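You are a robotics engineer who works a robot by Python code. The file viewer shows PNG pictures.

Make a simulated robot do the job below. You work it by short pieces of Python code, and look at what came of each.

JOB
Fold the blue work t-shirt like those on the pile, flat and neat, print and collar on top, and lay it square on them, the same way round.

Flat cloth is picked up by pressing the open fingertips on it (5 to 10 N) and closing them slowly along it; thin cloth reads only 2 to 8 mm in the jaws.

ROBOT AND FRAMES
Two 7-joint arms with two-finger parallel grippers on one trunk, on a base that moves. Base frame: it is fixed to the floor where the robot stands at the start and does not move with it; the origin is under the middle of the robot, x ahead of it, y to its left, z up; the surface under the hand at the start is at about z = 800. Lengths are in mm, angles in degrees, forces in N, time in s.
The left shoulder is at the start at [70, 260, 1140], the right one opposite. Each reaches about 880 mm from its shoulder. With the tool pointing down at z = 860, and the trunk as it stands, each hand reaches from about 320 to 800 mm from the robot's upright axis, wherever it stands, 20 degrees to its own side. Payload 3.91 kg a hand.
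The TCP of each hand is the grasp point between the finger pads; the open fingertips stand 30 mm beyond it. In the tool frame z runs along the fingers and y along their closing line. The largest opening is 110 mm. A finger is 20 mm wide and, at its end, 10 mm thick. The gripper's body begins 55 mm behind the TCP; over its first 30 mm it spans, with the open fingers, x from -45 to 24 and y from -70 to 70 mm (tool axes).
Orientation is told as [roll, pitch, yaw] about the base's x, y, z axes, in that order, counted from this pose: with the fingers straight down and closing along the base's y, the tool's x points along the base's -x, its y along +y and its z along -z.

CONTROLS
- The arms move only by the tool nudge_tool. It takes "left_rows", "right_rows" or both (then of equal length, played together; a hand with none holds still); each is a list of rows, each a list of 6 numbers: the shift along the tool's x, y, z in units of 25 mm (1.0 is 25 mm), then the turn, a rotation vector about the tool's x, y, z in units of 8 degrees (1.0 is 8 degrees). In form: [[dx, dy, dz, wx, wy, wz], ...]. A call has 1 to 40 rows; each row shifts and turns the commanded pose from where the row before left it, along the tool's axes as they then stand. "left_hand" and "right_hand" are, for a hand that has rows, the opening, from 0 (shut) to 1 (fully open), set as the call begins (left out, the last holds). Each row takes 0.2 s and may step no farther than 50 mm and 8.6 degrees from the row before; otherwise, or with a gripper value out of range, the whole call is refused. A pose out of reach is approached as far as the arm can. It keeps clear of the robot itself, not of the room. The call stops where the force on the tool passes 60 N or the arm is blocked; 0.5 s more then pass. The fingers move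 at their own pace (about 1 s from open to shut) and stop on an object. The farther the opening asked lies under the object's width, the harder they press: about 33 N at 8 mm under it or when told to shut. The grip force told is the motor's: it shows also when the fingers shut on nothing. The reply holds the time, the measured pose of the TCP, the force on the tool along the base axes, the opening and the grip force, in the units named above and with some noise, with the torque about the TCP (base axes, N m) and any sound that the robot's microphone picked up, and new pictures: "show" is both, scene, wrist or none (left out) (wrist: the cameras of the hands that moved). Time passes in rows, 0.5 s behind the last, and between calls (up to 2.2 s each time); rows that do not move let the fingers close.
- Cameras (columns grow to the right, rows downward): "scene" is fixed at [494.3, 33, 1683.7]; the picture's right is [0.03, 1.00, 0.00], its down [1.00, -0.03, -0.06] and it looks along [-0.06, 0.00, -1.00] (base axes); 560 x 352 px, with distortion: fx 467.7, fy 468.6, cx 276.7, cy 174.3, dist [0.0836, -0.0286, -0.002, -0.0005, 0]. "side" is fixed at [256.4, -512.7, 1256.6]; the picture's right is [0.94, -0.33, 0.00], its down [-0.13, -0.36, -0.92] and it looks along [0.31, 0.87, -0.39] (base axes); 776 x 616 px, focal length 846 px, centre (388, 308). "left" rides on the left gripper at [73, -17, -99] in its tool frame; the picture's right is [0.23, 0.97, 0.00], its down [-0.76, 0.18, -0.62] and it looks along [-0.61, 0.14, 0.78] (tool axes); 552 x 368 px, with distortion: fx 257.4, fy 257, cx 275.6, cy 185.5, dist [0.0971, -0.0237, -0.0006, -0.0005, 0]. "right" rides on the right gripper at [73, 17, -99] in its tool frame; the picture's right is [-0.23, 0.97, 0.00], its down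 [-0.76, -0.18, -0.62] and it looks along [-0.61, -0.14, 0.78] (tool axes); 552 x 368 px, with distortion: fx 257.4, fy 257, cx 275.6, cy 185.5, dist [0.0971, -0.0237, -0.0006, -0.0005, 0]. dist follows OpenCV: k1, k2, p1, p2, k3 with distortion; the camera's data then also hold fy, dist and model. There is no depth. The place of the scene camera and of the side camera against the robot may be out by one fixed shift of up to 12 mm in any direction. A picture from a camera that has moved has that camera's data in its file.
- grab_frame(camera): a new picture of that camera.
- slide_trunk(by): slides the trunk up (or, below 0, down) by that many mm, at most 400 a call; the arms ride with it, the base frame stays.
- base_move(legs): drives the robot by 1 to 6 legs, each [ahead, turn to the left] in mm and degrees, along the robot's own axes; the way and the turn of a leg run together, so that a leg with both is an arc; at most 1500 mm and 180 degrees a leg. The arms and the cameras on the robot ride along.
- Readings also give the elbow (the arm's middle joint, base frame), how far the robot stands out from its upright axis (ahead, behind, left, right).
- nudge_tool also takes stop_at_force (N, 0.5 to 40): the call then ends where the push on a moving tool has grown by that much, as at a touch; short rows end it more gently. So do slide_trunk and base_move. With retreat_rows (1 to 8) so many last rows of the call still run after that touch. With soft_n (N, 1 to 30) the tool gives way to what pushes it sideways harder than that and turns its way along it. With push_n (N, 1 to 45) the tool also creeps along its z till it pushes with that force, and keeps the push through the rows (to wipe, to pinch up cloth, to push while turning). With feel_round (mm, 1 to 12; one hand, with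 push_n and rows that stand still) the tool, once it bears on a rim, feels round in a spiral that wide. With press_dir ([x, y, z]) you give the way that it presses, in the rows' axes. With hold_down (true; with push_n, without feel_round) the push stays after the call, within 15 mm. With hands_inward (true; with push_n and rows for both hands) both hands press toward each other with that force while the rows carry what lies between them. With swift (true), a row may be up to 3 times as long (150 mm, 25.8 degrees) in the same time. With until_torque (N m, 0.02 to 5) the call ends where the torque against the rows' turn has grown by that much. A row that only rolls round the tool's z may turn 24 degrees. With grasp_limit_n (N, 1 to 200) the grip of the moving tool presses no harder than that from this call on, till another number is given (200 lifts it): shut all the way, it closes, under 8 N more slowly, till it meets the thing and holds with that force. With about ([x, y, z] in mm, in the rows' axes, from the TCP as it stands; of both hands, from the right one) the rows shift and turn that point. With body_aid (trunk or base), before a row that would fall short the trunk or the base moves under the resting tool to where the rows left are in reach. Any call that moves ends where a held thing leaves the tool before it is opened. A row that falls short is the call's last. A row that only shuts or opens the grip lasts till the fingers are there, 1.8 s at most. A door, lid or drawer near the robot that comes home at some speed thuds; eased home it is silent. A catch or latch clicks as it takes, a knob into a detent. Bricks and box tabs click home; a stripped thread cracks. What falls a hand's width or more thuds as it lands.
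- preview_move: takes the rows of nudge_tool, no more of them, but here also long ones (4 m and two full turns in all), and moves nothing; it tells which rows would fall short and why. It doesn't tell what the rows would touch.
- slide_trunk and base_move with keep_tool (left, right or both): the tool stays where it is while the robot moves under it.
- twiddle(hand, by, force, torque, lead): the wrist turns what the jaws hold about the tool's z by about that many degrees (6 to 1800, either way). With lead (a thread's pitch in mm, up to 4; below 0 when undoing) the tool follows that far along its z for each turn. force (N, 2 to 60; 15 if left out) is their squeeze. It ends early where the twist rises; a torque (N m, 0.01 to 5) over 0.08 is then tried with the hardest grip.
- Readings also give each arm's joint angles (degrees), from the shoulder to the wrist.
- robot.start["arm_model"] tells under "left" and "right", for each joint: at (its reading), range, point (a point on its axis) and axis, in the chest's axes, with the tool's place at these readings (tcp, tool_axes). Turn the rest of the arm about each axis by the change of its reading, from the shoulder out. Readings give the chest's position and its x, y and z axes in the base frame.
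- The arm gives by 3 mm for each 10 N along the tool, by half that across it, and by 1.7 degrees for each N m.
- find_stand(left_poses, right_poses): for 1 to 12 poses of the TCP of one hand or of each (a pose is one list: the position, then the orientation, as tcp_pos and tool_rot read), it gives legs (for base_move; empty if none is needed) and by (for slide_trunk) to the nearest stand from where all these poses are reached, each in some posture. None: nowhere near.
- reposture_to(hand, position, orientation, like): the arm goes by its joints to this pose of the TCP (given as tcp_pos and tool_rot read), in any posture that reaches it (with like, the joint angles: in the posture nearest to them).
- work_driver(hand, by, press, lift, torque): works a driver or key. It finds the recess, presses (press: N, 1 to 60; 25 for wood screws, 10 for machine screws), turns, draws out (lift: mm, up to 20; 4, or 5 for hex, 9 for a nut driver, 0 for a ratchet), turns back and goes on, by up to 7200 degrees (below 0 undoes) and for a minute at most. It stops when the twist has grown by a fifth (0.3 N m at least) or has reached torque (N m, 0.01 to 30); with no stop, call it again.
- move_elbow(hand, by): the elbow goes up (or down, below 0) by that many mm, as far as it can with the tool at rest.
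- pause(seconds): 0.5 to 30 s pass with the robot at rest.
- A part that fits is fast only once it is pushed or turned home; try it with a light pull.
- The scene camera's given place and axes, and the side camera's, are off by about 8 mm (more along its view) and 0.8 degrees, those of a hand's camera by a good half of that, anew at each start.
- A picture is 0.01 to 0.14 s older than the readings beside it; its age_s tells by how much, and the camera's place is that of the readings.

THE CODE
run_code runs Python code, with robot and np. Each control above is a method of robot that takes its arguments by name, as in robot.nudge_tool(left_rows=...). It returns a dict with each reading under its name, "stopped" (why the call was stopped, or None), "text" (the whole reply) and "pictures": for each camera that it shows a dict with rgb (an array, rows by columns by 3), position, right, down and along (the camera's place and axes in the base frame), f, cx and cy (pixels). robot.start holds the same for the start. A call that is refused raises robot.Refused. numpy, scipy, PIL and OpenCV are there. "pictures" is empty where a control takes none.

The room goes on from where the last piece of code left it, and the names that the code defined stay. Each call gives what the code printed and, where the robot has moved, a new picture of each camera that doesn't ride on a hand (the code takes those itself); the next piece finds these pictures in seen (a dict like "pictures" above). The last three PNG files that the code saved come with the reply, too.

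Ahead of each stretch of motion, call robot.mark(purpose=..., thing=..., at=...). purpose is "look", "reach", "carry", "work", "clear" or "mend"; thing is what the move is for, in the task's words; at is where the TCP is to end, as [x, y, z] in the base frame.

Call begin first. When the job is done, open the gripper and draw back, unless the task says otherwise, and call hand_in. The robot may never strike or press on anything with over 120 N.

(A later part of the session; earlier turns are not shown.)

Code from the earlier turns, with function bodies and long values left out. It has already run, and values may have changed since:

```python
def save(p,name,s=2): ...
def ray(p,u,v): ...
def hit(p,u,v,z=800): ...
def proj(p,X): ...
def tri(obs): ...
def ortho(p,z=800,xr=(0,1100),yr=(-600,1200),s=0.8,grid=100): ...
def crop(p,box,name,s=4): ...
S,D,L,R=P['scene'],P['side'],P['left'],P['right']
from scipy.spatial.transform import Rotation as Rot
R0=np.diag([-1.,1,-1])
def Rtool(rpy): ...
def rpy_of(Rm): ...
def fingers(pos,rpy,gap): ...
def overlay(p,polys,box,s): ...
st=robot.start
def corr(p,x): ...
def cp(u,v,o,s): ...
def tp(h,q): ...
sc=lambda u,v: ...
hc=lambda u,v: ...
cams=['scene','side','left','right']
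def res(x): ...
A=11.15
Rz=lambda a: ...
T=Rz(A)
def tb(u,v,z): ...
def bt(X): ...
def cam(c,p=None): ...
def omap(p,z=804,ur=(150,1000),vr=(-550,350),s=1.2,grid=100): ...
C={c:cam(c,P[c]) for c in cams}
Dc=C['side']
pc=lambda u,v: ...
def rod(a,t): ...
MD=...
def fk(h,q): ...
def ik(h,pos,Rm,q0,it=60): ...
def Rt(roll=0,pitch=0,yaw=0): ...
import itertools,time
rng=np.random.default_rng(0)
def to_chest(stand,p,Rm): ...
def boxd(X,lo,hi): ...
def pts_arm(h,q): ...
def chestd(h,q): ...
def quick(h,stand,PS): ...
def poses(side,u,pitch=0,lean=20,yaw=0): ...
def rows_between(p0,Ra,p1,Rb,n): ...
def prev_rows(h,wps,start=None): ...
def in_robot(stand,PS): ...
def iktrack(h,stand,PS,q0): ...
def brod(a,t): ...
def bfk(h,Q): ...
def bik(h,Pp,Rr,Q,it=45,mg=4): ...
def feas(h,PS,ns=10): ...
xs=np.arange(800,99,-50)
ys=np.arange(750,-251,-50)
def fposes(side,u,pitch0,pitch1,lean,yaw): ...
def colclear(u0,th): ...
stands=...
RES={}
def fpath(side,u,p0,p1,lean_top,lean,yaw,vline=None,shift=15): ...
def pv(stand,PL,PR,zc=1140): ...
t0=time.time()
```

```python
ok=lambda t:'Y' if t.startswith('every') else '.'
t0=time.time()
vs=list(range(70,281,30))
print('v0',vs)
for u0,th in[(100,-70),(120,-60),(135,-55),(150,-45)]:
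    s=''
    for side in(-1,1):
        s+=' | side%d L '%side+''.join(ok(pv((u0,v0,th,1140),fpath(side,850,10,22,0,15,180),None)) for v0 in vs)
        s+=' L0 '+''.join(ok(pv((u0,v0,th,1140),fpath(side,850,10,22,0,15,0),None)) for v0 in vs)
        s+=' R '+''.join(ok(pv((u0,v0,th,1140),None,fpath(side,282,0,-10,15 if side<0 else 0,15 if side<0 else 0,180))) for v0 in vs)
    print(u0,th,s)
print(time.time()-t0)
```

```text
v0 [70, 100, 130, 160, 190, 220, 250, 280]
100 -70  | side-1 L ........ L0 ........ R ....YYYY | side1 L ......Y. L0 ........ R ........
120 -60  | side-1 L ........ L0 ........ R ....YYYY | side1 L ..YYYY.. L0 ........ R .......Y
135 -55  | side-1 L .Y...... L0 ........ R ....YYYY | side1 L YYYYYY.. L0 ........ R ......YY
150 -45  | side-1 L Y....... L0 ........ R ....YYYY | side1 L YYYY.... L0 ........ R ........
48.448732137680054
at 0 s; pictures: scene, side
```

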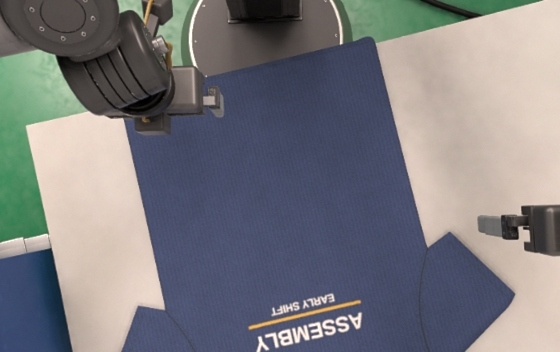

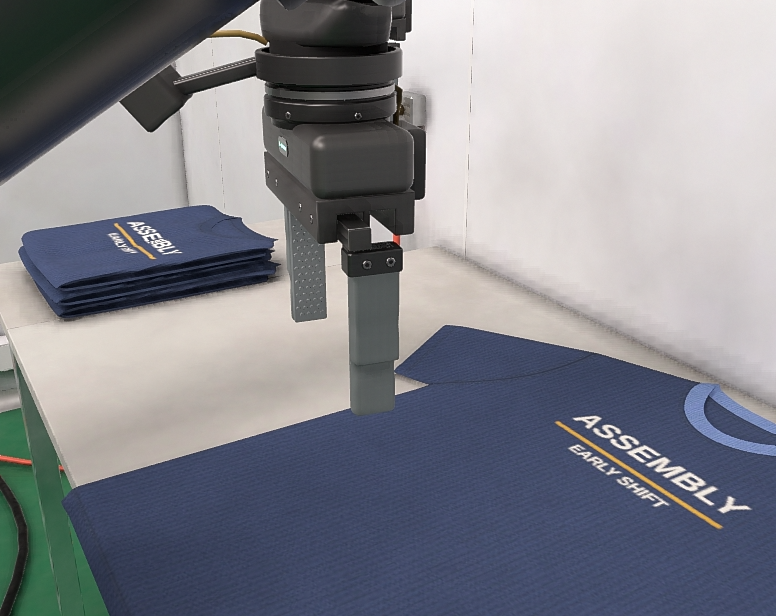

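```python
t0=time.time()
vs=list(range(130,311,30))
print('v0',vs)
for u0,th,zc in[(120,-60,1140),(120,-60,1070),(120,-60,1210),(135,-52,1140),(135,-52,1070)]:
    s=''
    for side in(-1,1):
        s+=' | side%d L '%side+''.join(ok(pv((u0,v0,th,zc),fpath(side,850,15,35,0,0 if side<0 else 20,180,shift=0),None)) for v0 in vs)
        s+=' R '+''.join(ok(pv((u0,v0,th,zc),None,fpath(side,285,0,-20,25 if side<0 else 0,20 if side<0 else 0,180,shift=0))) for v0 in vs)
    print(u0,th,zc,s)
print(time.time()-t0)
def hitplane(p,uv,axis,val,table=True):
    d=ray(p,*uv);o=np.array(p['position'])
    if table:d,o=bt(d),bt(o)
    return (o+d*(val-o[axis])/d[axis]).round()
print('cam corner',[hitplane(Dc,uv,1,-95,False) for uv in[(120,103),(150,132),(168,66)]])
print('leg',[hitplane(Dc,cp(a,b,(0,320),4),1,v) for v in(540,) for a,b in[(130,570),(228,560),(245,1180),(340,1180)]])
print('table end',hit(Dc,*cp(28,38,(0,320),4),801)@T)
Sc=C['scene']
for z in(200,300,400):print(z,'base edge',hit(Sc,*sc(472,130),z).round(),hit(Sc,*sc(858,100),z).round(),'col',hit(Sc,*sc(572,57),z).round(),hit(Sc,*sc(756,50),z).round())
crop(S,(160,0,380,100),'a.png',6)
```

```text
v0 [130, 160, 190, 220, 250, 280, 310]
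120 -60 1140  | side-1 L ..Y.... R .YYYYYY | side1 L YYYYYY. R .....YY
120 -60 1070  | side-1 L ....... R .YYYYYY | side1 L .YYYY.. R .....Y.
120 -60 1210  | side-1 L .YY.... R .YYYYYY | side1 L YYYYYY. R .....YY
135 -52 1140  | side-1 L YY..... R .YYYYYY | side1 L YYYYY.. R ...YYYY
135 -52 1070  | side-1 L YY..... R .YYYYYY | side1 L YYYY... R ...YYYY
36.826693058013916
cam corner [array([ 276.,  -95., 1197.]), array([ 287.,  -95., 1183.]), array([ 299.,  -95., 1212.])]
leg [array([246., 540., 633.]), array([277., 540., 627.]), array([246., 540., 372.]), array([278., 540., 357.])]
table end [251.42333236 609.94440577 801.        ]
200 base edge [  15. -246.  200.] [ -3. 248. 200.] col [ -73. -115.  200.] [-73. 121. 200.]
300 base edge [  48. -227.  300.] [ 31. 234. 300.] col [ -35. -105.  300.] [-34. 115. 300.]
400 base edge [  80. -208.  400.] [ 64. 220. 400.] col [  3. -95. 400.] [  4. 110. 400.]
at 0 s; pictures: scene, side, a.png
```

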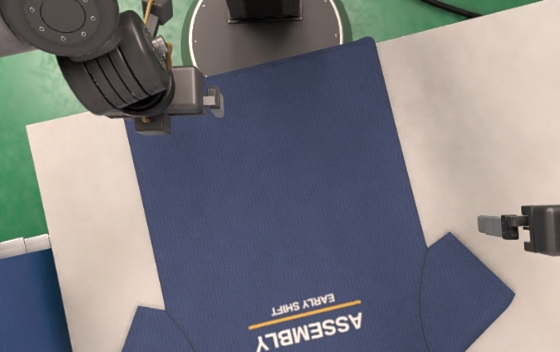

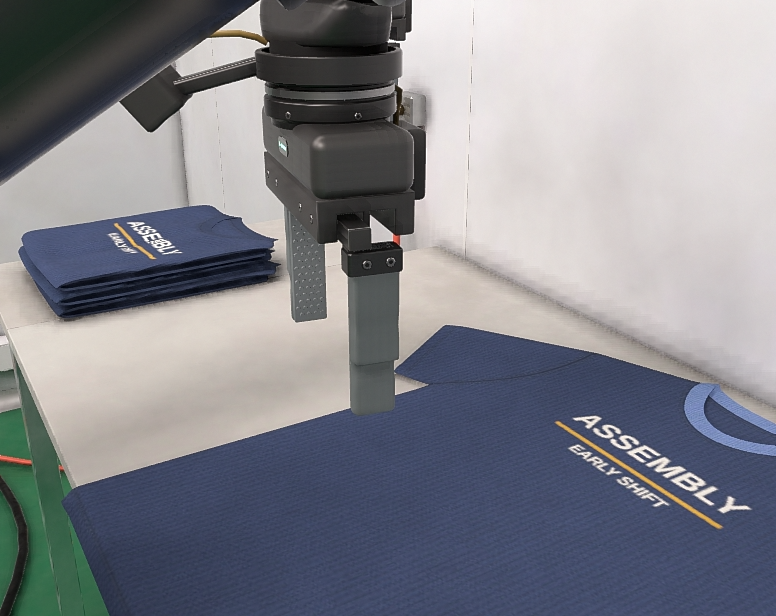

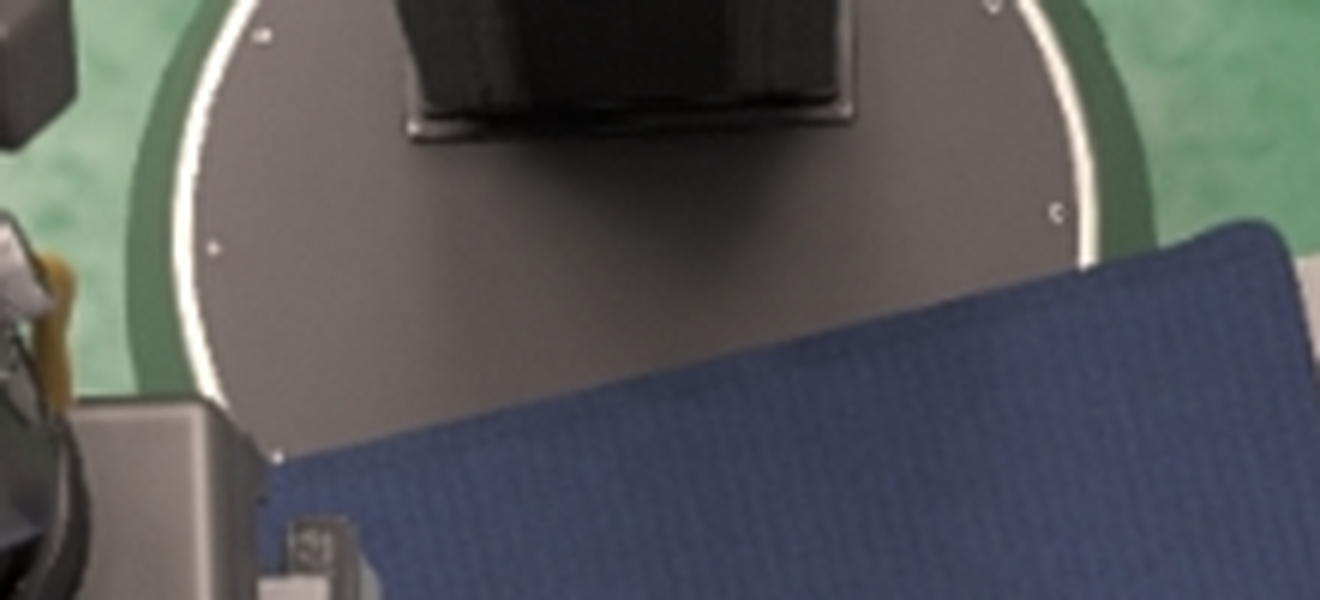

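```python
t0=time.time()
vs=list(range(130,311,30))
print('v0',vs)
for u0,th,zc in[(150,-60,1200),(155,-55,1200),(165,-50,1200),(150,-60,1260),(135,-66,1200)]:
    s=''
    for side in(-1,1):
        s+=' | side%d L '%side+''.join(ok(pv((u0,v0,th,zc),fpath(side,850,12,28,0,10 if side<0 else 20,180,shift=0),None)) for v0 in vs)
        s+=' R '+''.join(ok(pv((u0,v0,th,zc),None,fpath(side,282,0,-15,25 if side<0 else 0,20 if side<0 else 10,180,shift=0))) for v0 in vs)
    print(u0,th,zc,s)
print(time.time()-t0)
```

```text
v0 [130, 160, 190, 220, 250, 280, 310]
150 -60 1200  | side-1 L .YY.... R ..YYYYY | side1 L YYYYYY. R ......Y
155 -55 1200  | side-1 L YY..... R ..YYYYY | side1 L YYYYY.. R .....YY
165 -50 1200  | side-1 L Y...... R ..YYYYY | side1 L YYYYY.. R .......
150 -60 1260  | side-1 L YY..... R ..YYYYY | side1 L YYYYYYY R ......Y
135 -66 1200  | side-1 L ...Y... R ..YYYYY | side1 L .YYYYYY R .......
41.403051137924194
at 0 s; pictures: scene, side
```

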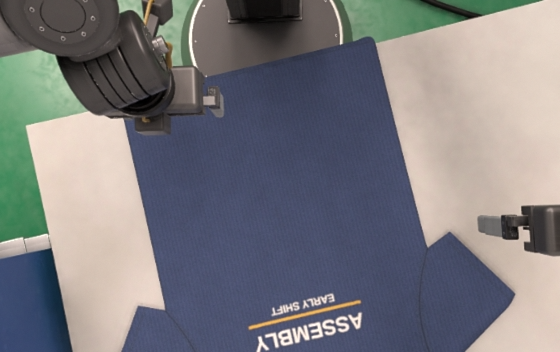

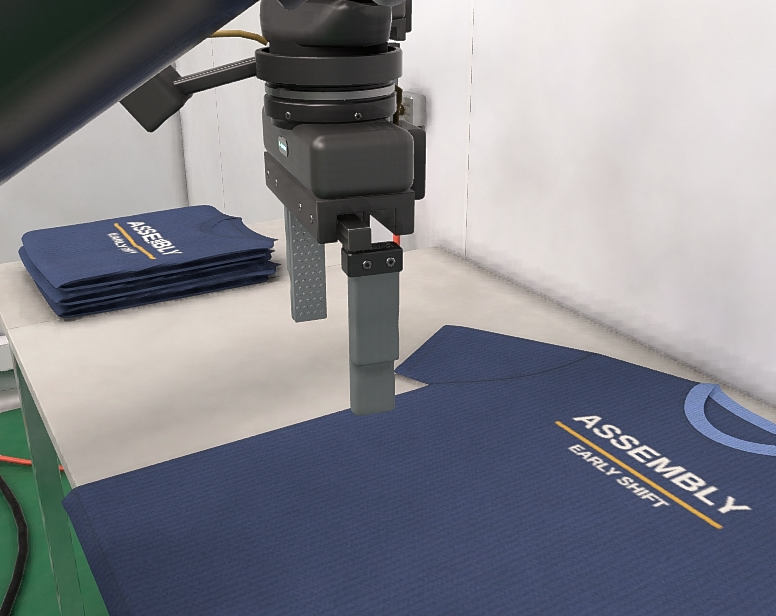

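```python
LAST={'r':robot.start}
def rec(r,show=True):
    LAST['r']=r
    if show:
        print('t',r['time'],'stopped',r['stopped'])
        for h in('left','right'):
            Rm=T.T@Rtool(r[h+'_tool_rot']);p=bt(r[h+'_tcp_pos'])
            print(' ',h,'tip',(p+30*Rm[:,2]).round(1),'z',Rm[:,2].round(2),'y',Rm[:,1].round(2),'F',bt(r[h+'_force']).round(1),'gap',r[h+'_finger_gap'],r[h+'_finger_force'],'q',np.round(r[h+'_joint angles']).astype(int).tolist())
        x,y,th=r['robot x, y, heading'];print('  base',bt([x,y,0])[:2].round(),round(th-A,1),'chest z',r['chest position'][2])
    return r
robot.mark(purpose='reach',thing='blue work t-shirt, right fold line',at=[float(a) for a in tb(850,-217,831)])
rec(robot.slide_trunk(by=60),False)
hd=np.degrees(np.arctan2(190,150))
r=rec(robot.base_move(legs=[[0,float(hd+A)],[float(np.hypot(150,190)),0]]))
print(r['text'])
P1={c:cam(c) for c in cams}
for c in cams:print(c,P1[c]['position'].round())
save(P1['left'],'left.png');save(P1['right'],'right.png')
```

```text
t 6.6 stopped None
  left tip [ 197.8  821.4 1161.7] z [ 0. -0. -1.] y [-0.8  0.6 -0. ] F [-0.2 -0.1  0. ] gap 109.9 0.1 q [139, 31, -129, 88, -84, 41, 134]
  right tip [ 452.2  423.8 1117.2] z [ 0. -0. -1.] y [-0.8  0.6 -0. ] F [-0.1  0.2  0. ] gap 110.2 0.1 q [123, 18, -84, 126, -84, 35, -159]
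  base [150. 191.] 52.8 chest z 1198.5
time: 6.6
left_tcp_pos: [35.2, 844.2, 1191.7]
left_tool_rot: [-0.1, 0.0, 64.1]
left_force: [-0.2, -0.1, 0.0]
left_ft_torque: [0.03, -0.03, -0.01]
left_finger_gap: 109.9
left_finger_force: 0.1
left_joint angles: [138.8, 31.0, -129.1, 87.5, -83.5, 40.6, 134.3]
left_elbow: [-150.0, 683.6, 1440.9]
right_tcp_pos: [361.7, 503.3, 1147.2]
right_tool_rot: [-0.1, 0.0, 64.0]
right_force: [-0.1, 0.2, 0.0]
right_ft_torque: [0.03, -0.02, -0.01]
right_finger_gap: 110.2
right_finger_force: 0.1
right_joint angles: [123.0, 18.4, -83.7, 126.0, -83.6, 35.0, -158.6]
right_elbow: [586.3, 399.8, 1404.8]
trunk travel left (down, up): [-710.0, 230.0]
robot x, y, heading: [110.3, 216.2, 63.9]
stands out: [588.0, 284.0, 519.0, 417.0]
chest position: [105.1, 215.8, 1198.5]
chest axes: [[0.4382, 0.8989, 0.0007], [-0.8989, 0.4383, -0.0001], [-0.0004, -0.0006, 1.0]]
scene [ 496.   36. 1685.]
side [ 257. -504. 1256.]
left [  20.  762. 1290.]
right [ 310.  448. 1244.]
at 7 s; pictures: scene, side, left.png, right.png
```

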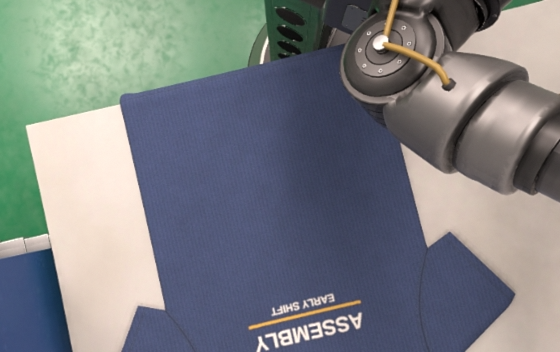

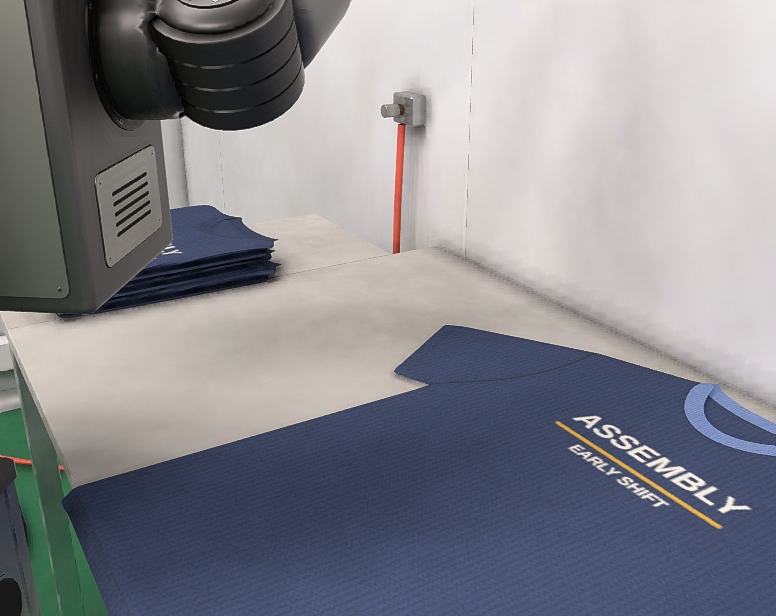

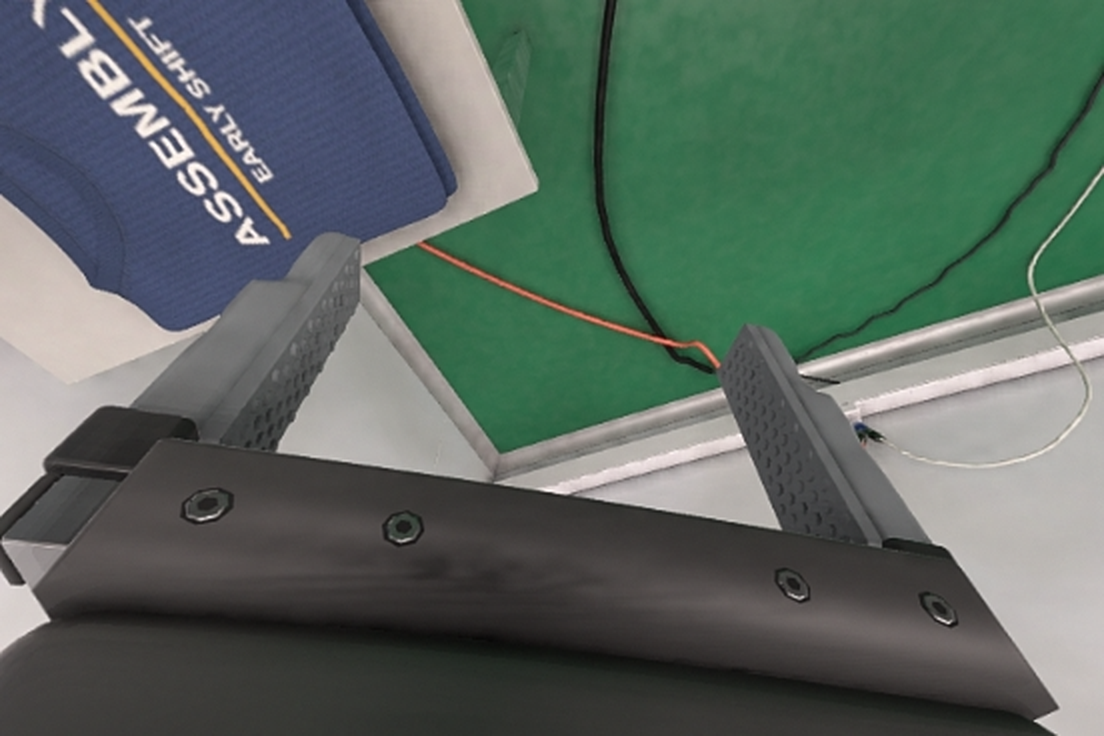

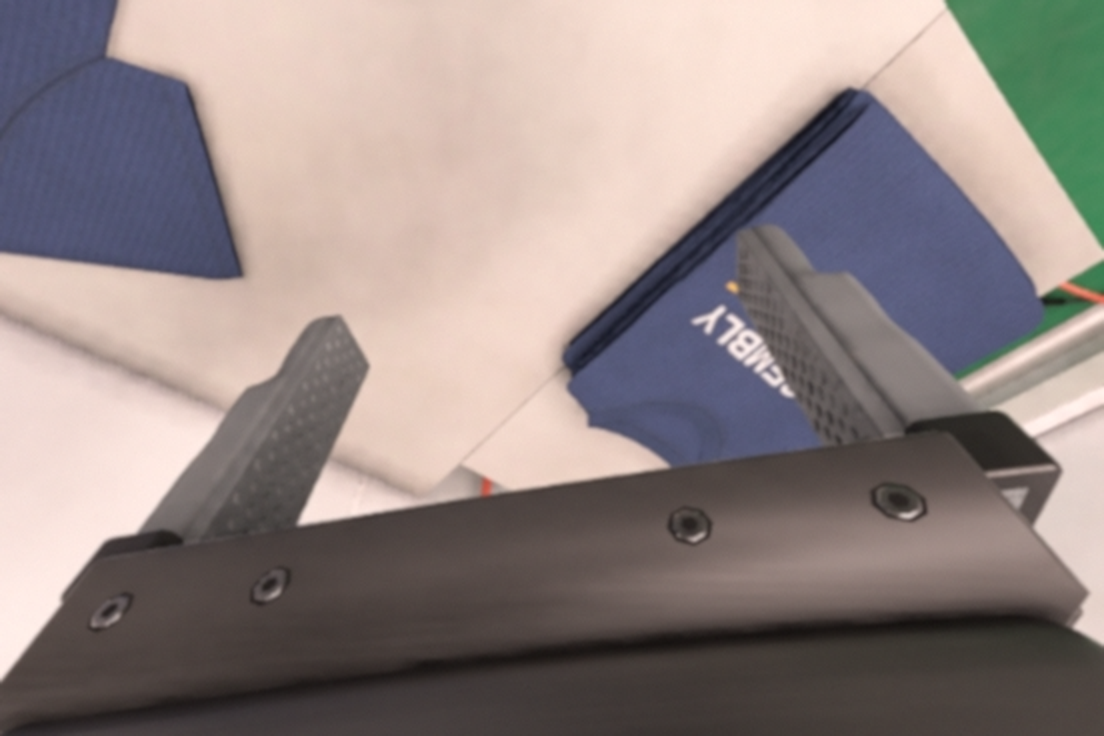

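```python
L1,R1=P1['left'],P1['right']
for n,o in {'barL':[(L1,*hc(289,238)),(Dc,*pc(461,214))],'barR':[(R1,*hc(729,285)),(Dc,*pc(620,354))],
 'neckR':[(R1,*hc(589,426)),(Dc,*pc(1113,277))],'neckL':[(L1,*hc(90,287)),(Dc,*pc(965,190))],'t2corner':[(L1,*hc(538,189)),(R1,*hc(1106,258))]}.items():
    X,e=tri(o);print(n,bt(X).round(1),e)
a=omap(L1,852,(230,720),(540,960),1.6,50);b=omap(R1,852,(230,720),(540,960),1.6,50)
save(np.hstack([a,b]),'a.png',1)
print('wall',[bt(hit(R1,*hc(*q),801)).round() for q in[(20,322),(200,402),(400,488)]],'slv',bt(hit(R1,*hc(242,277),804)),bt(hit(R1,*hc(106,57),804)))
```

```text
barL [456.6 831.5 858.3] [array([-1.6,  0.9]), array([-1.5,  1.3])]
barR [462.  630.5 857.5] [array([-1.3,  0.7]), array([-1.7,  0.2])]
neckR [670.9 664.2 841.6] [array([-1. ,  0.9]), array([-1.6,  1. ])]
neckL [665.3 804.9 843.2] [array([-1.5,  0.8]), array([-0.9,  1.3])]
t2corner [248.2 895.7 801.9] [array([-0.8,  1.2]), array([ 0.9, -1.5])]
wall [array([939., 176., 801.]), array([942., 333., 801.]), array([938., 577., 801.])] slv [755.41538788 311.85338838 804.        ] [641.58151707 183.8319742  804.        ]
at 7 s; pictures: a.png
```

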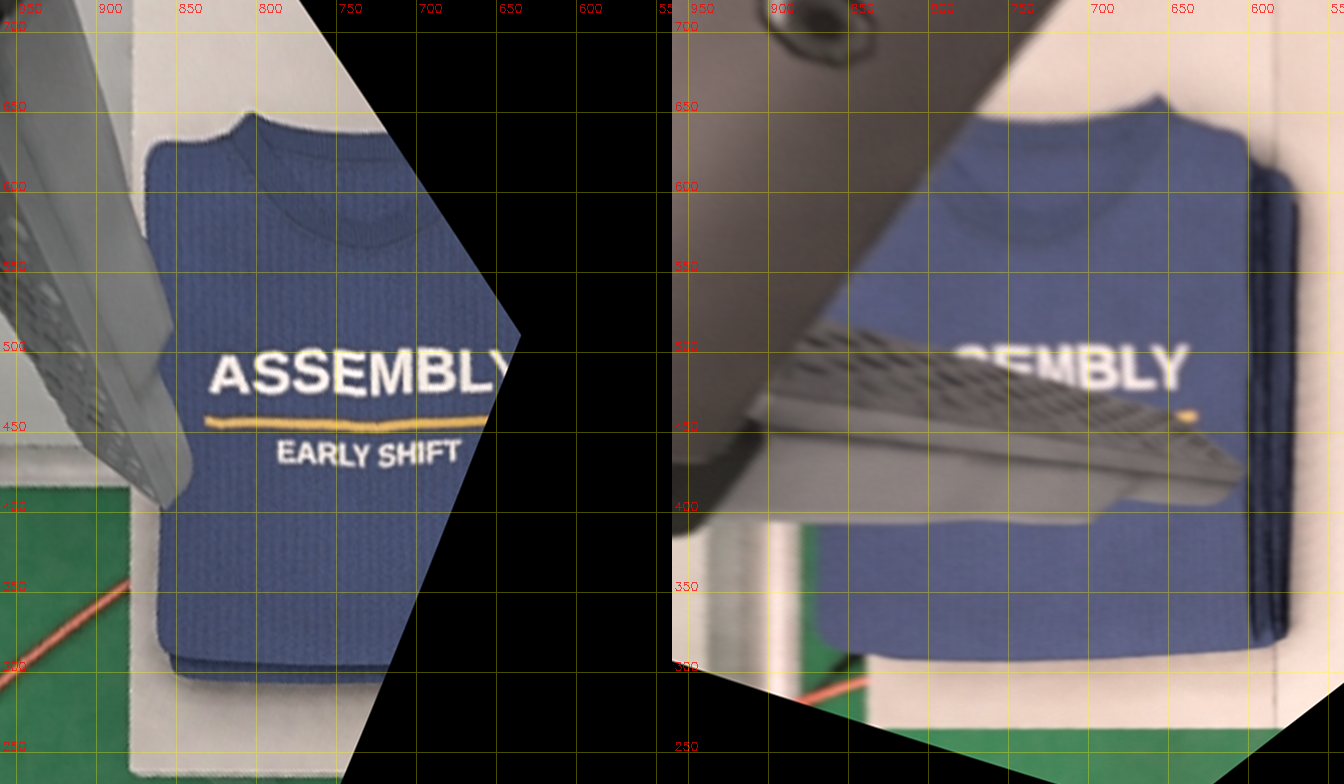

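```python
r=rec(robot.base_move(legs=[[0,-112.8]]))
def tip_now(h,r=None):
    r=r or LAST['r'];Rm=T.T@Rtool(r[h+'_tool_rot']);return bt(r[h+'_tcp_pos'])+30*Rm[:,2],Rm
def plan(wps,step=40,ang=8,start=None):
    # wps: {hand:[(tip,R),...]} in table axes; returns rows for each hand, and the row at which each waypoint ends
    cur={h:(start[h] if start else tip_now(h)) for h in wps};rows={h:[] for h in wps};ends=[]
    for k in range(len(next(iter(wps.values())))):
        stp=step[k] if isinstance(step,(list,tuple)) else step
        n=1
        for h in wps:
            (p,Ra),(q,Rb)=cur[h],wps[h][k]
            n=max(n,int(np.ceil(np.linalg.norm((np.array(q)-30*Rb[:,2])-(p-30*Ra[:,2]))/stp-1e-6)),int(np.ceil(np.degrees(Rot.from_matrix(Ra.T@Rb).magnitude())/ang-1e-6)))
        for h in wps:
            (p,Ra),(q,Rb)=cur[h],wps[h][k];q=np.array(q,float);rv=Rot.from_matrix(Ra.T@Rb).as_rotvec()/n;Rc=Ra;pc_=p-30*Ra[:,2]
            for i in range(1,n+1):
                Rn=Rc@Rot.from_rotvec(rv).as_matrix();pn=p+(q-p)*i/n-30*Rn[:,2]
                rows[h].append([float(a) for a in np.r_[Rc.T@(pn-pc_)/25,np.degrees(rv)/8]]);Rc,pc_=Rn,pn
            cur[h]=(q,Rb)
        ends.append(len(rows[h]))
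    return {h+'_rows':rows[h] for h in rows},ends
def prev(wps,step=4000,ang=90):
    rows,ends=plan(wps,step,ang);return robot.preview_move(**rows)['text'],ends
def G(u,v,z,side=1,lean=0,pitch=0,yaw=180): return (np.array([u,v,z],float),Rt(-side*lean,-pitch,yaw))
V1=-209
def fold1(uL=850,uR=282):
    Lw=[G(800,-120,980,-1,0,12,180+50),G(uL,V1,850,-1,0,12),G(uL,V1,803,-1,0,12),G(uL,V1+120,925,-1,0,20),G(uL,V1+245,1051,-1,0,28),G(uL,V1+120,925,-1,5,28),G(uL,V1,808,-1,10,28)]
    Rw=[G(270,-215,960,-1,0,0,180+50),G(uR,V1,850,-1),G(uR,V1,803,-1),G(uR,V1+120,925,-1,12,-8),G(uR,V1+245,1051,-1,25,-15),G(uR,V1+120,925,-1,22,-15),G(uR,V1,808,-1,20,-15)]
    return dict(left=Lw,right=Rw)
print(prev(fold1()))
print(prev(fold1(),70,12))
```

```text
t 11.5 stopped None
  left tip [ 710.   -93.2 1162.2] z [ 0. -0. -1.] y [0.86 0.52 0.  ] F [ 0.2 -0.1  0.2] gap 109.9 0.1 q [139, 31, -129, 87, -84, 41, 134]
  right tip [ 246.5 -182.8 1117.5] z [ 0. -0. -1.] y [ 0.86  0.51 -0.  ] F [ 0.2  0.6 -0.1] gap 110.2 0.1 q [123, 18, -84, 126, -84, 35, -159]
  base [146. 191.] -58.9 chest z 1198.5
('every row is in reach', [1, 2, 3, 4, 5, 6, 7])
('every row is in reach', [7, 12, 13, 16, 19, 22, 25])
at 12 s; pictures: scene, side
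```

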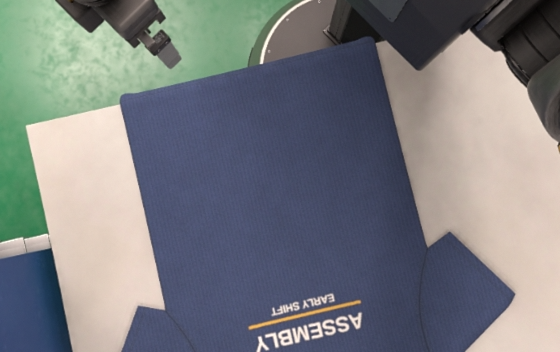

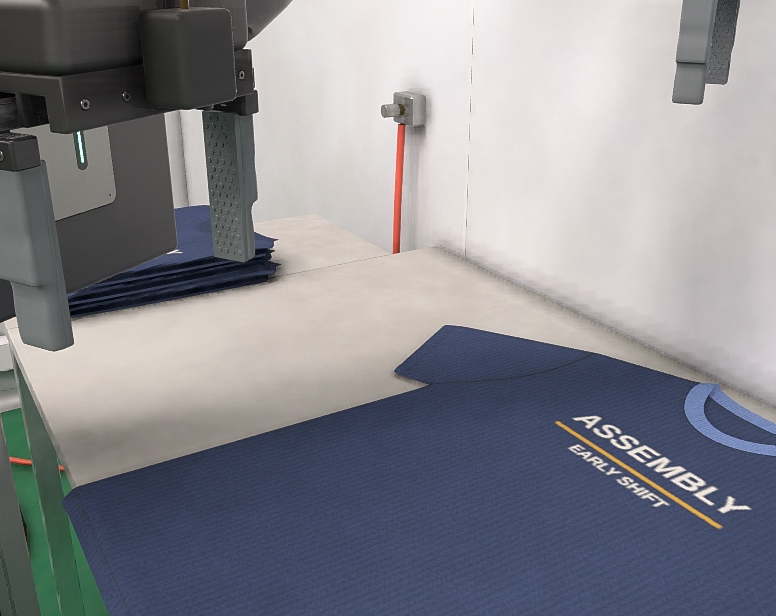

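```python
def go(wps,step=40,ang=8,extra=0,**kw):
    rows,ends=plan(wps,step,ang)
    for k in rows: rows[k]+= [[0.]*6]*extra
    t=robot.preview_move(**rows)['text']
    if not t.startswith('every'): print('NOT RUN:',t);return None
    return rec(robot.nudge_tool(**rows,**kw))
def look(*cs,s=2):
    o={}
    for c in cs:o[c]=cam(c);save(o[c],c+'.png',s if c!='side' else 1.5)
    return o
f=fold1()
robot.mark(purpose='reach',thing='blue work t-shirt, right fold line',at=[float(a) for a in tb(850,V1,833)])
r=go(dict(left=[f['left'][0],G(850,V1,850,-1,0,12),G(850,V1,816,-1,0,12)],right=[f['right'][0],G(282,V1,850,-1),G(282,V1,816,-1)]),step=[40,35,17],left_hand=50/110,right_hand=50/110)
o=look('left','right')
```

```text
t 16.0 stopped None
  left tip [ 851.  -206.3  815.9] z [ 0.21  0.   -0.98] y [-0.01 -1.   -0.  ] F [-1.  -0.7  0.2] gap 49.9 0.1 q [89, 16, -130, 34, -62, 20, -5]
  right tip [ 282.1 -206.9  815.3] z [-0.    0.01 -1.  ] y [ 0.01 -1.   -0.01] F [ 0.1 -0.2  0.4] gap 49.6 0.0 q [93, 10, -114, 115, -67, -6, -47]
  base [146. 191.] -58.9 chest z 1198.3
at 16 s; pictures: scene, side, left.png, right.png
```

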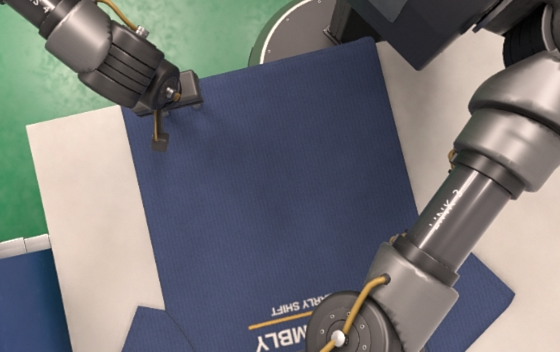

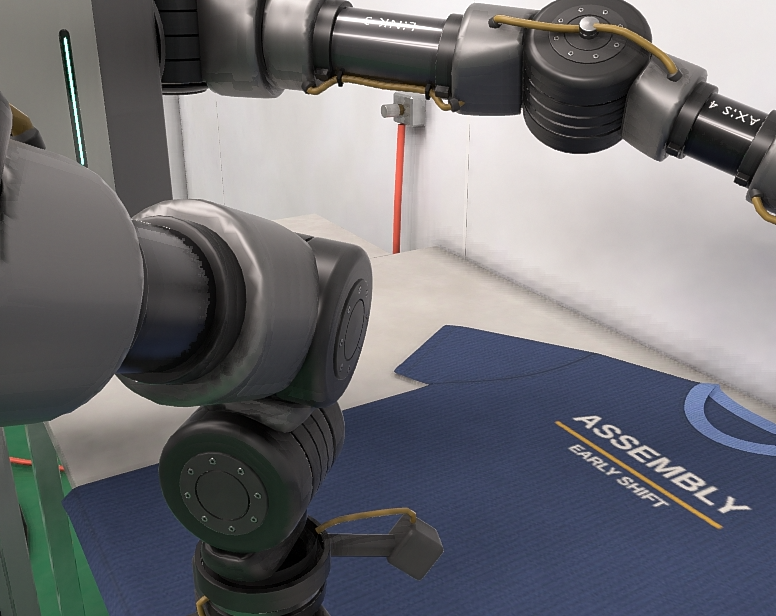

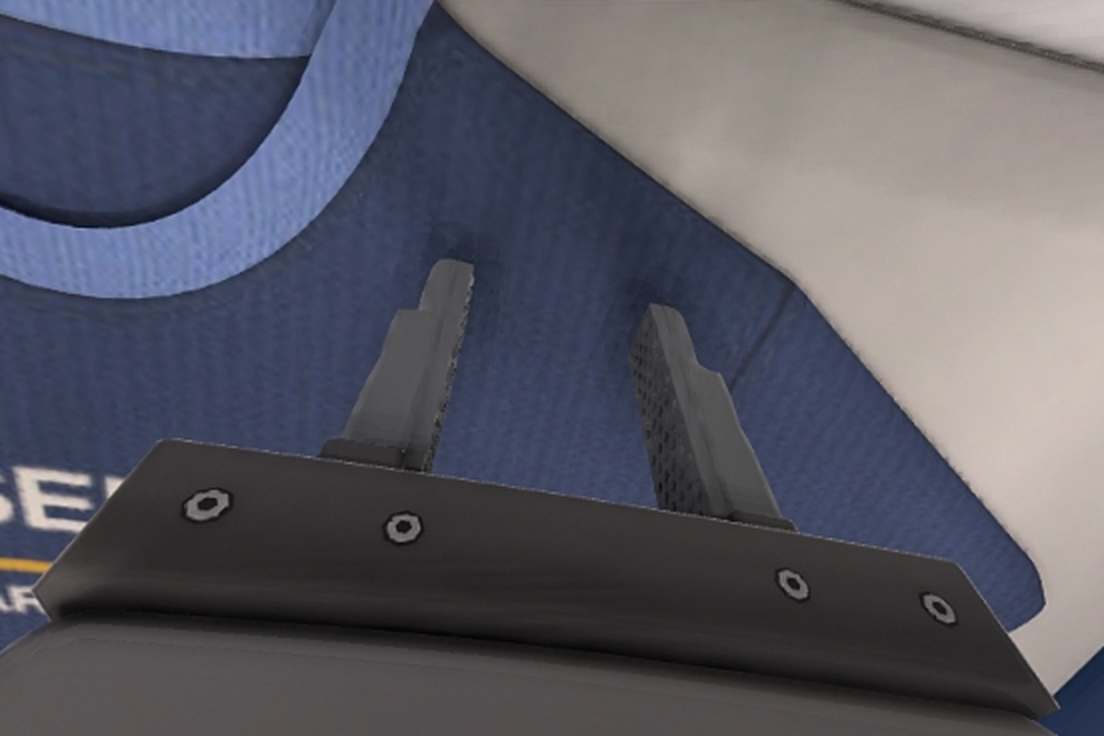

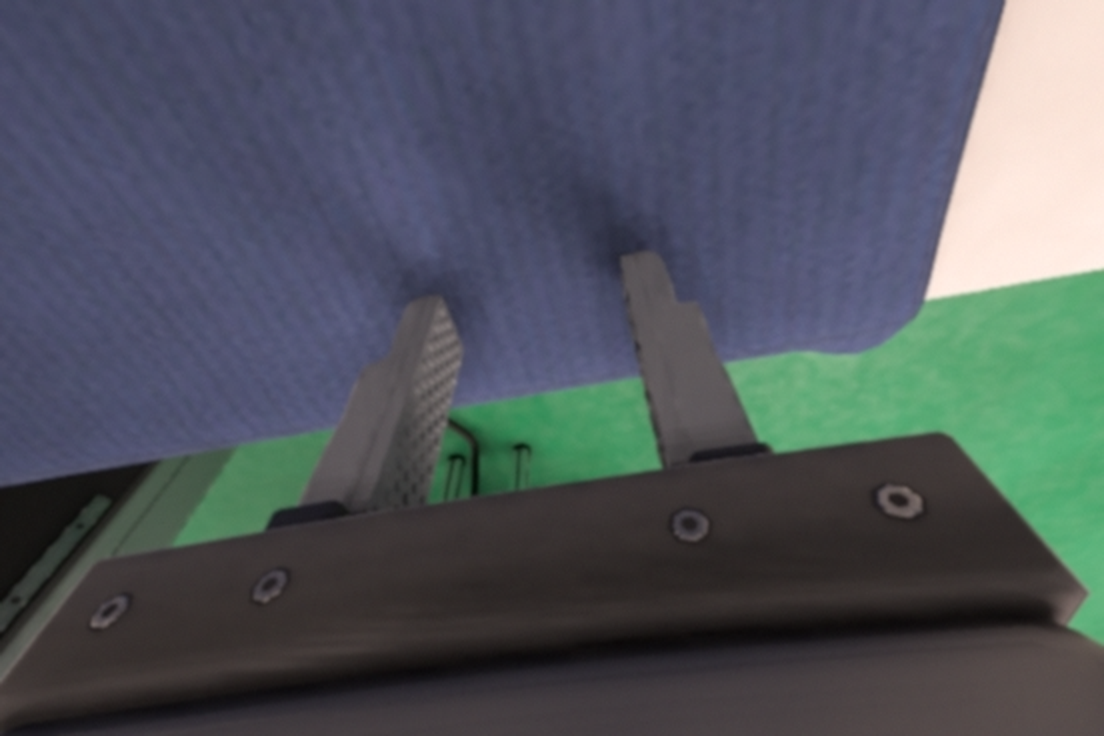

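```python
print('edge',bt(hit(o['right'],*hc(1003,5),803)),bt(hit(o['right'],*hc(927,295),803)),'table edge',bt(hit(o['right'],*hc(1100,270),801)))
print('shoulder seam',bt(hit(o['left'],*hc(792,280),803)),'collar low',bt(hit(o['left'],*hc(125,298),803)),'wall',bt(hit(o['left'],*hc(1000,45),801)),bt(hit(o['left'],*hc(437,3),803)))
print('cam',bt(o['left']['position']))
```

```text
edge [ 323.68603971 -319.76358111  803.        ] [ 252.88041062 -320.85686747  803.        ] table edge [ 249.22709102 -365.24003667  801.        ]
shoulder seam [ 873.96162336 -278.8674096   803.        ] collar low [826.43076226 -85.64869077 803.        ] wall [ 940.53137063 -304.15330015  801.        ] [ 918.70576648 -163.55349149  803.        ]
cam [ 902.80582525 -187.78428534  958.69464502]
at 16 s; pictures: none, as the robot has not moved
```

```python
robot.mark(purpose='reach',thing='blue work t-shirt, pinch the right fold line',at=[float(a) for a in tb(844,V1,833)])
r=go(dict(left=[G(851,V1,806,-1,0,12)],right=[G(281,V1,804,-1)]),step=6,extra=4,push_n=7)
print(r['text'])
```

```text
t 17.3 stopped None
  left tip [ 851.5 -209.3  804.5] z [ 0.21 -0.   -0.98] y [ 0.01 -1.    0.  ] F [0.  0.1 7.5] gap 49.9 0.0 q [86, 13, -133, 27, -61, 24, -5]
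  right tip [ 282.5 -209.2  802.9] z [ 0.   -0.01 -1.  ] y [-0.   -1.    0.01] F [-0.2 -2.1  9.1] gap 49.6 0.1 q [92, 10, -115, 113, -66, -8, -47]
  base [146. 191.] -58.9 chest z 1198.0
time: 17.3
left_tcp_pos: [869.8, -41.9, 833.8]
left_tool_rot: [0.1, 12.0, -168.5]
left_force: [0.0, 0.1, 7.5]
left_mean force: [0.47, 0.76, 8.32]
left_ft_torque: [0.03, 0.02, -0.02]
left_finger_gap: 49.9
left_finger_force: 0.0
left_joint angles: [86.0, 13.2, -133.3, 27.3, -60.8, 24.0, -5.1]
left_elbow: [641.8, 107.1, 1150.9]
right_tcp_pos: [317.5, -150.4, 832.9]
right_tool_rot: [0.4, 0.2, -169.0]
right_force: [0.2, -2.1, 9.1]
right_mean force: [0.14, -1.19, 9.16]
right_ft_torque: [0.05, 0.01, 0.01]
right_finger_gap: 49.6
right_finger_force: 0.1
right_joint angles: [91.7, 10.0, -115.4, 113.4, -66.1, -8.4, -47.4]
right_elbow: [185.9, -316.4, 1195.6]
left joints allow a turn about the tool's z of: [180.0, -190.0]
right joints allow a turn about the tool's z of: [220.0, -130.0]
trunk travel left (down, up): [-710.0, 230.0]
robot x, y, heading: [106.2, 215.5, -47.8]
stands out: [759.0, 284.0, 467.0, 372.0]
chest position: [103.9, 216.7, 1198.0]
chest axes: [[0.672, -0.7405, 0.0012], [0.7405, 0.672, 0.0004], [-0.0011, 0.0006, 1.0]]
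at 17 s; pictures: scene, side
```

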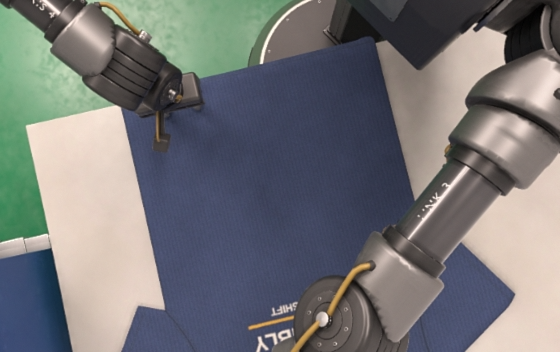

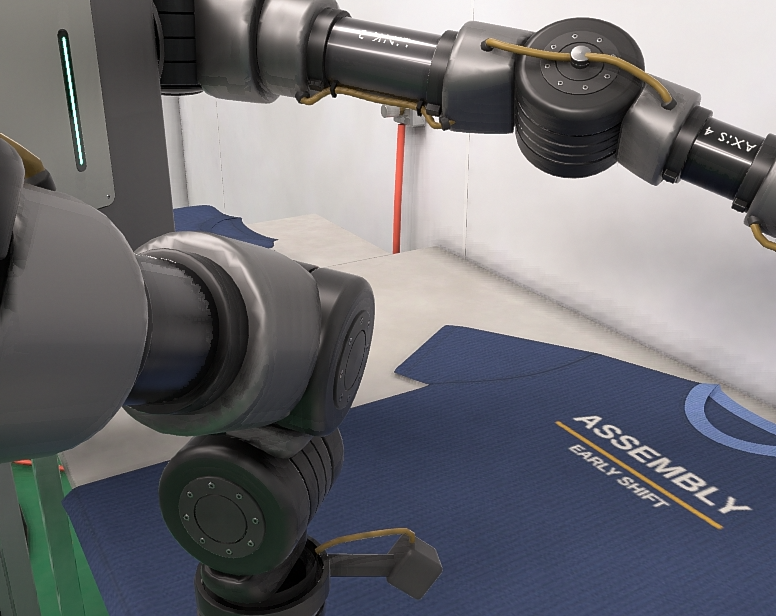

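```python
Z=lambda n:[[0.]*6]*n
r=rec(robot.nudge_tool(left_rows=Z(8),right_rows=Z(8),left_hand=0,right_hand=0,push_n=7,grasp_limit_n=30))
o=look('left','right')
```

```text
t 23.9 stopped None
  left tip [ 851.2 -209.7  804.5] z [ 0.21 -0.   -0.98] y [ 0.01 -1.    0.  ] F [ 0.3 -0.2  6.8] gap 4.0 9.4 q [86, 13, -133, 28, -61, 23, -5]
  right tip [ 282.5 -209.1  802.9] z [-0.   -0.01 -1.  ] y [-0.   -1.    0.01] F [-0.4 -1.   6.1] gap 3.5 33.1 q [92, 10, -115, 113, -66, -8, -47]
  base [146. 191.] -58.9 chest z 1198.1
at 24 s; pictures: scene, side, left.png, right.png
```

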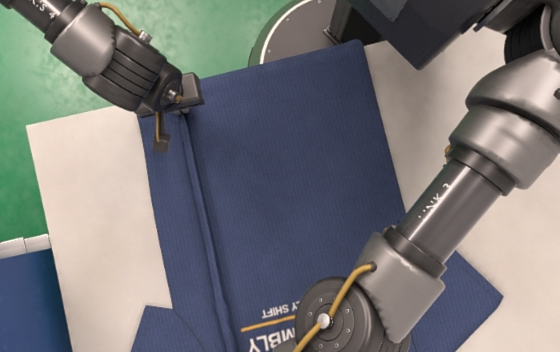

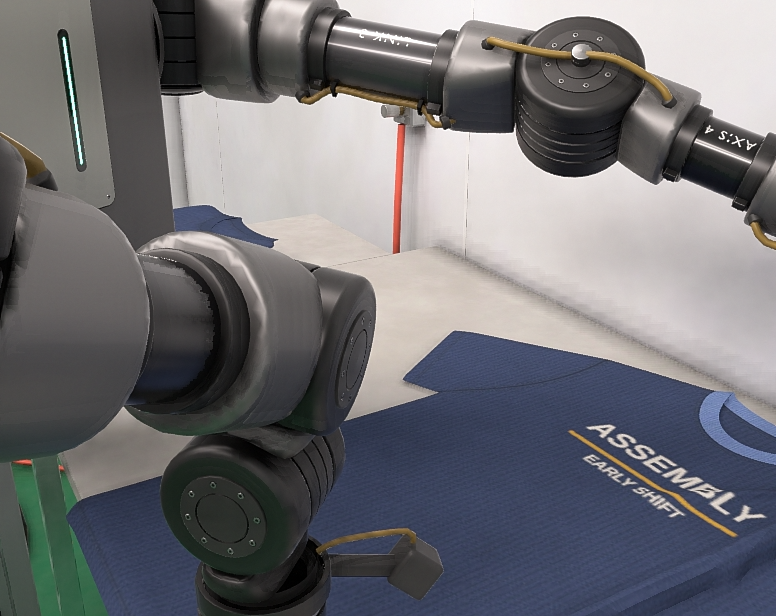

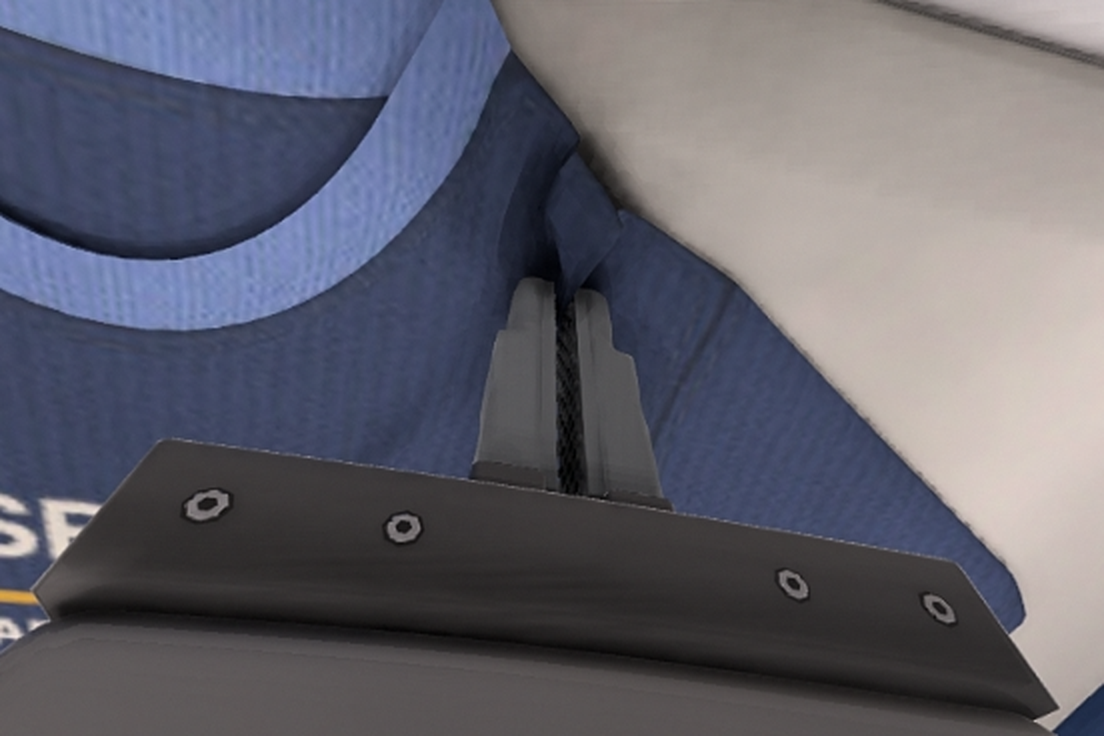

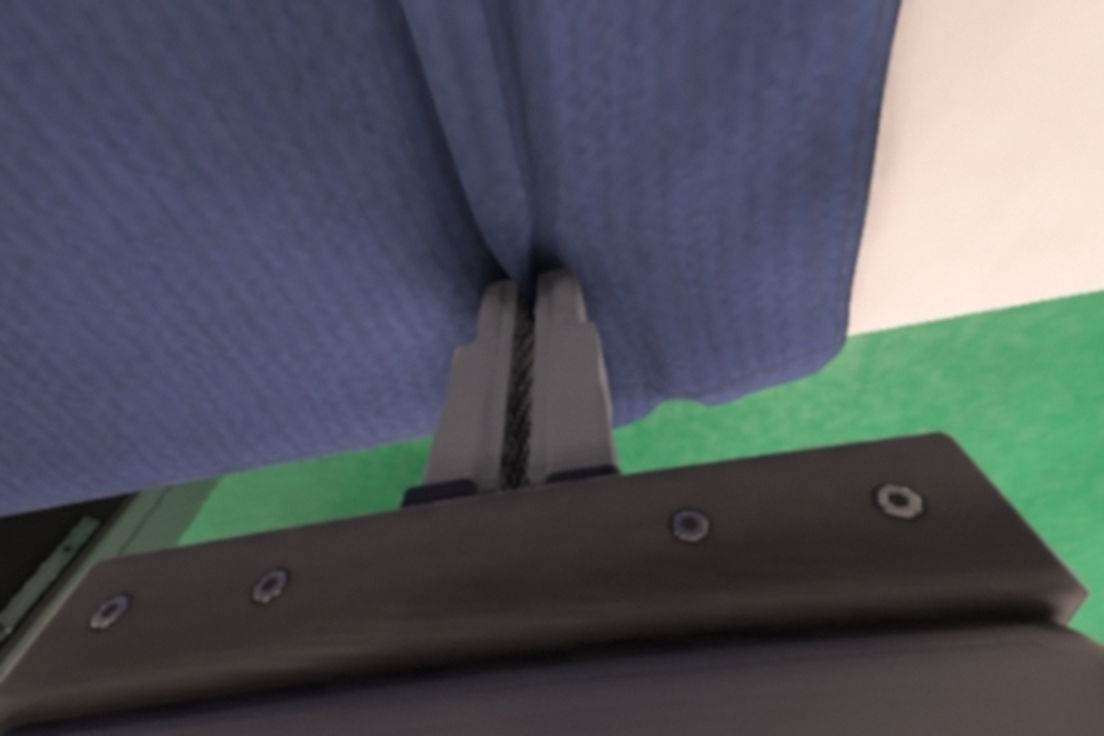

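```python
up=dict(left=[G(852,V1+12,825,-1,0,13),G(853,V1+115,925,-1,0,20),G(853,V1+243,1053,-1,0,26)],right=[G(282,V1+12,825,-1),G(281,V1+115,925,-1,10,-7),G(281,V1+243,1053,-1,20,-14)])
dn=dict(left=[G(853,V1+120,925,-1,8,26),G(853,V1-5,808,-1,10,26)],right=[G(281,V1+120,925,-1,20,-14),G(281,V1-5,808,-1,20,-14)])
print(prev({h:up[h]+dn[h] for h in up},30,8))
```

```text
('left hand would fall short: row 26 (row 26: joint 3 at its end (1 is at the shoulder); short by 7.0 mm and 0.0 degrees; another posture of the arm reaches the last pose; with body_aid the robot looks for a place from which the rows are in reach)', [1, 6, 13, 20, 26])
at 24 s; pictures: scene, side
```

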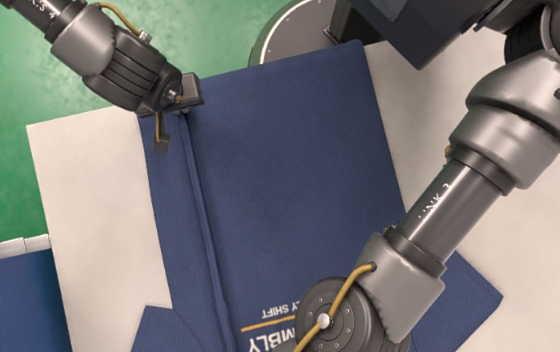

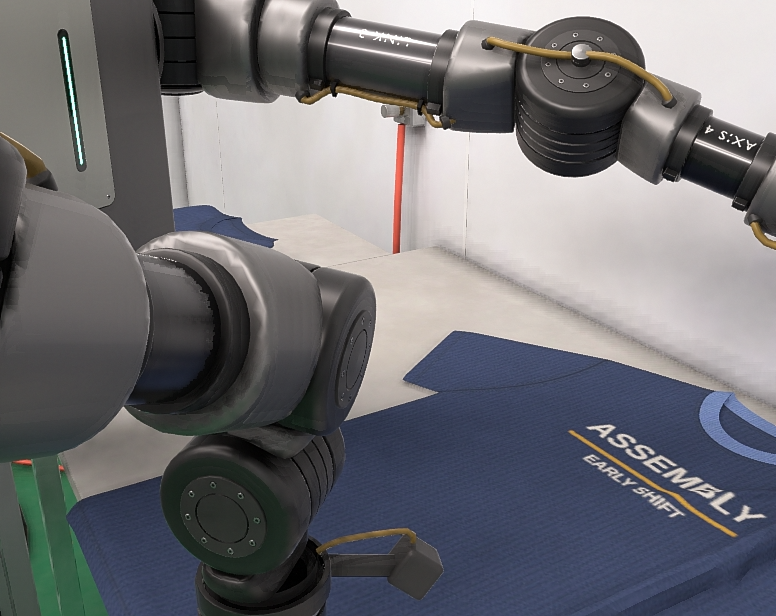

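```python
robot.mark(purpose='work',thing='blue work t-shirt, fold the right side under',at=[float(a) for a in tb(840,V1+240,1080)])
r=go(up,step=[12,25,28],grasp_limit_n=200)
o=look('left','right')
```

```text
t 27.6 stopped None
  left tip [ 852.9   32.8 1049.7] z [ 0.44 -0.   -0.9 ] y [-0.01 -1.   -0.  ] F [-0.2  0.5 -0.8] gap 3.9 8.7 q [138, 53, -138, 111, -82, -3, 17]
  right tip [ 280.2   35.3 1050.5] z [-0.24  0.34 -0.91] y [-0.   -0.94 -0.35] F [ 1.7  0.5 -1.3] gap 3.6 32.8 q [111, -6, -82, 124, -64, 38, -10]
  base [146. 191.] -58.9 chest z 1199.7
at 28 s; pictures: scene, side, left.png, right.png
```

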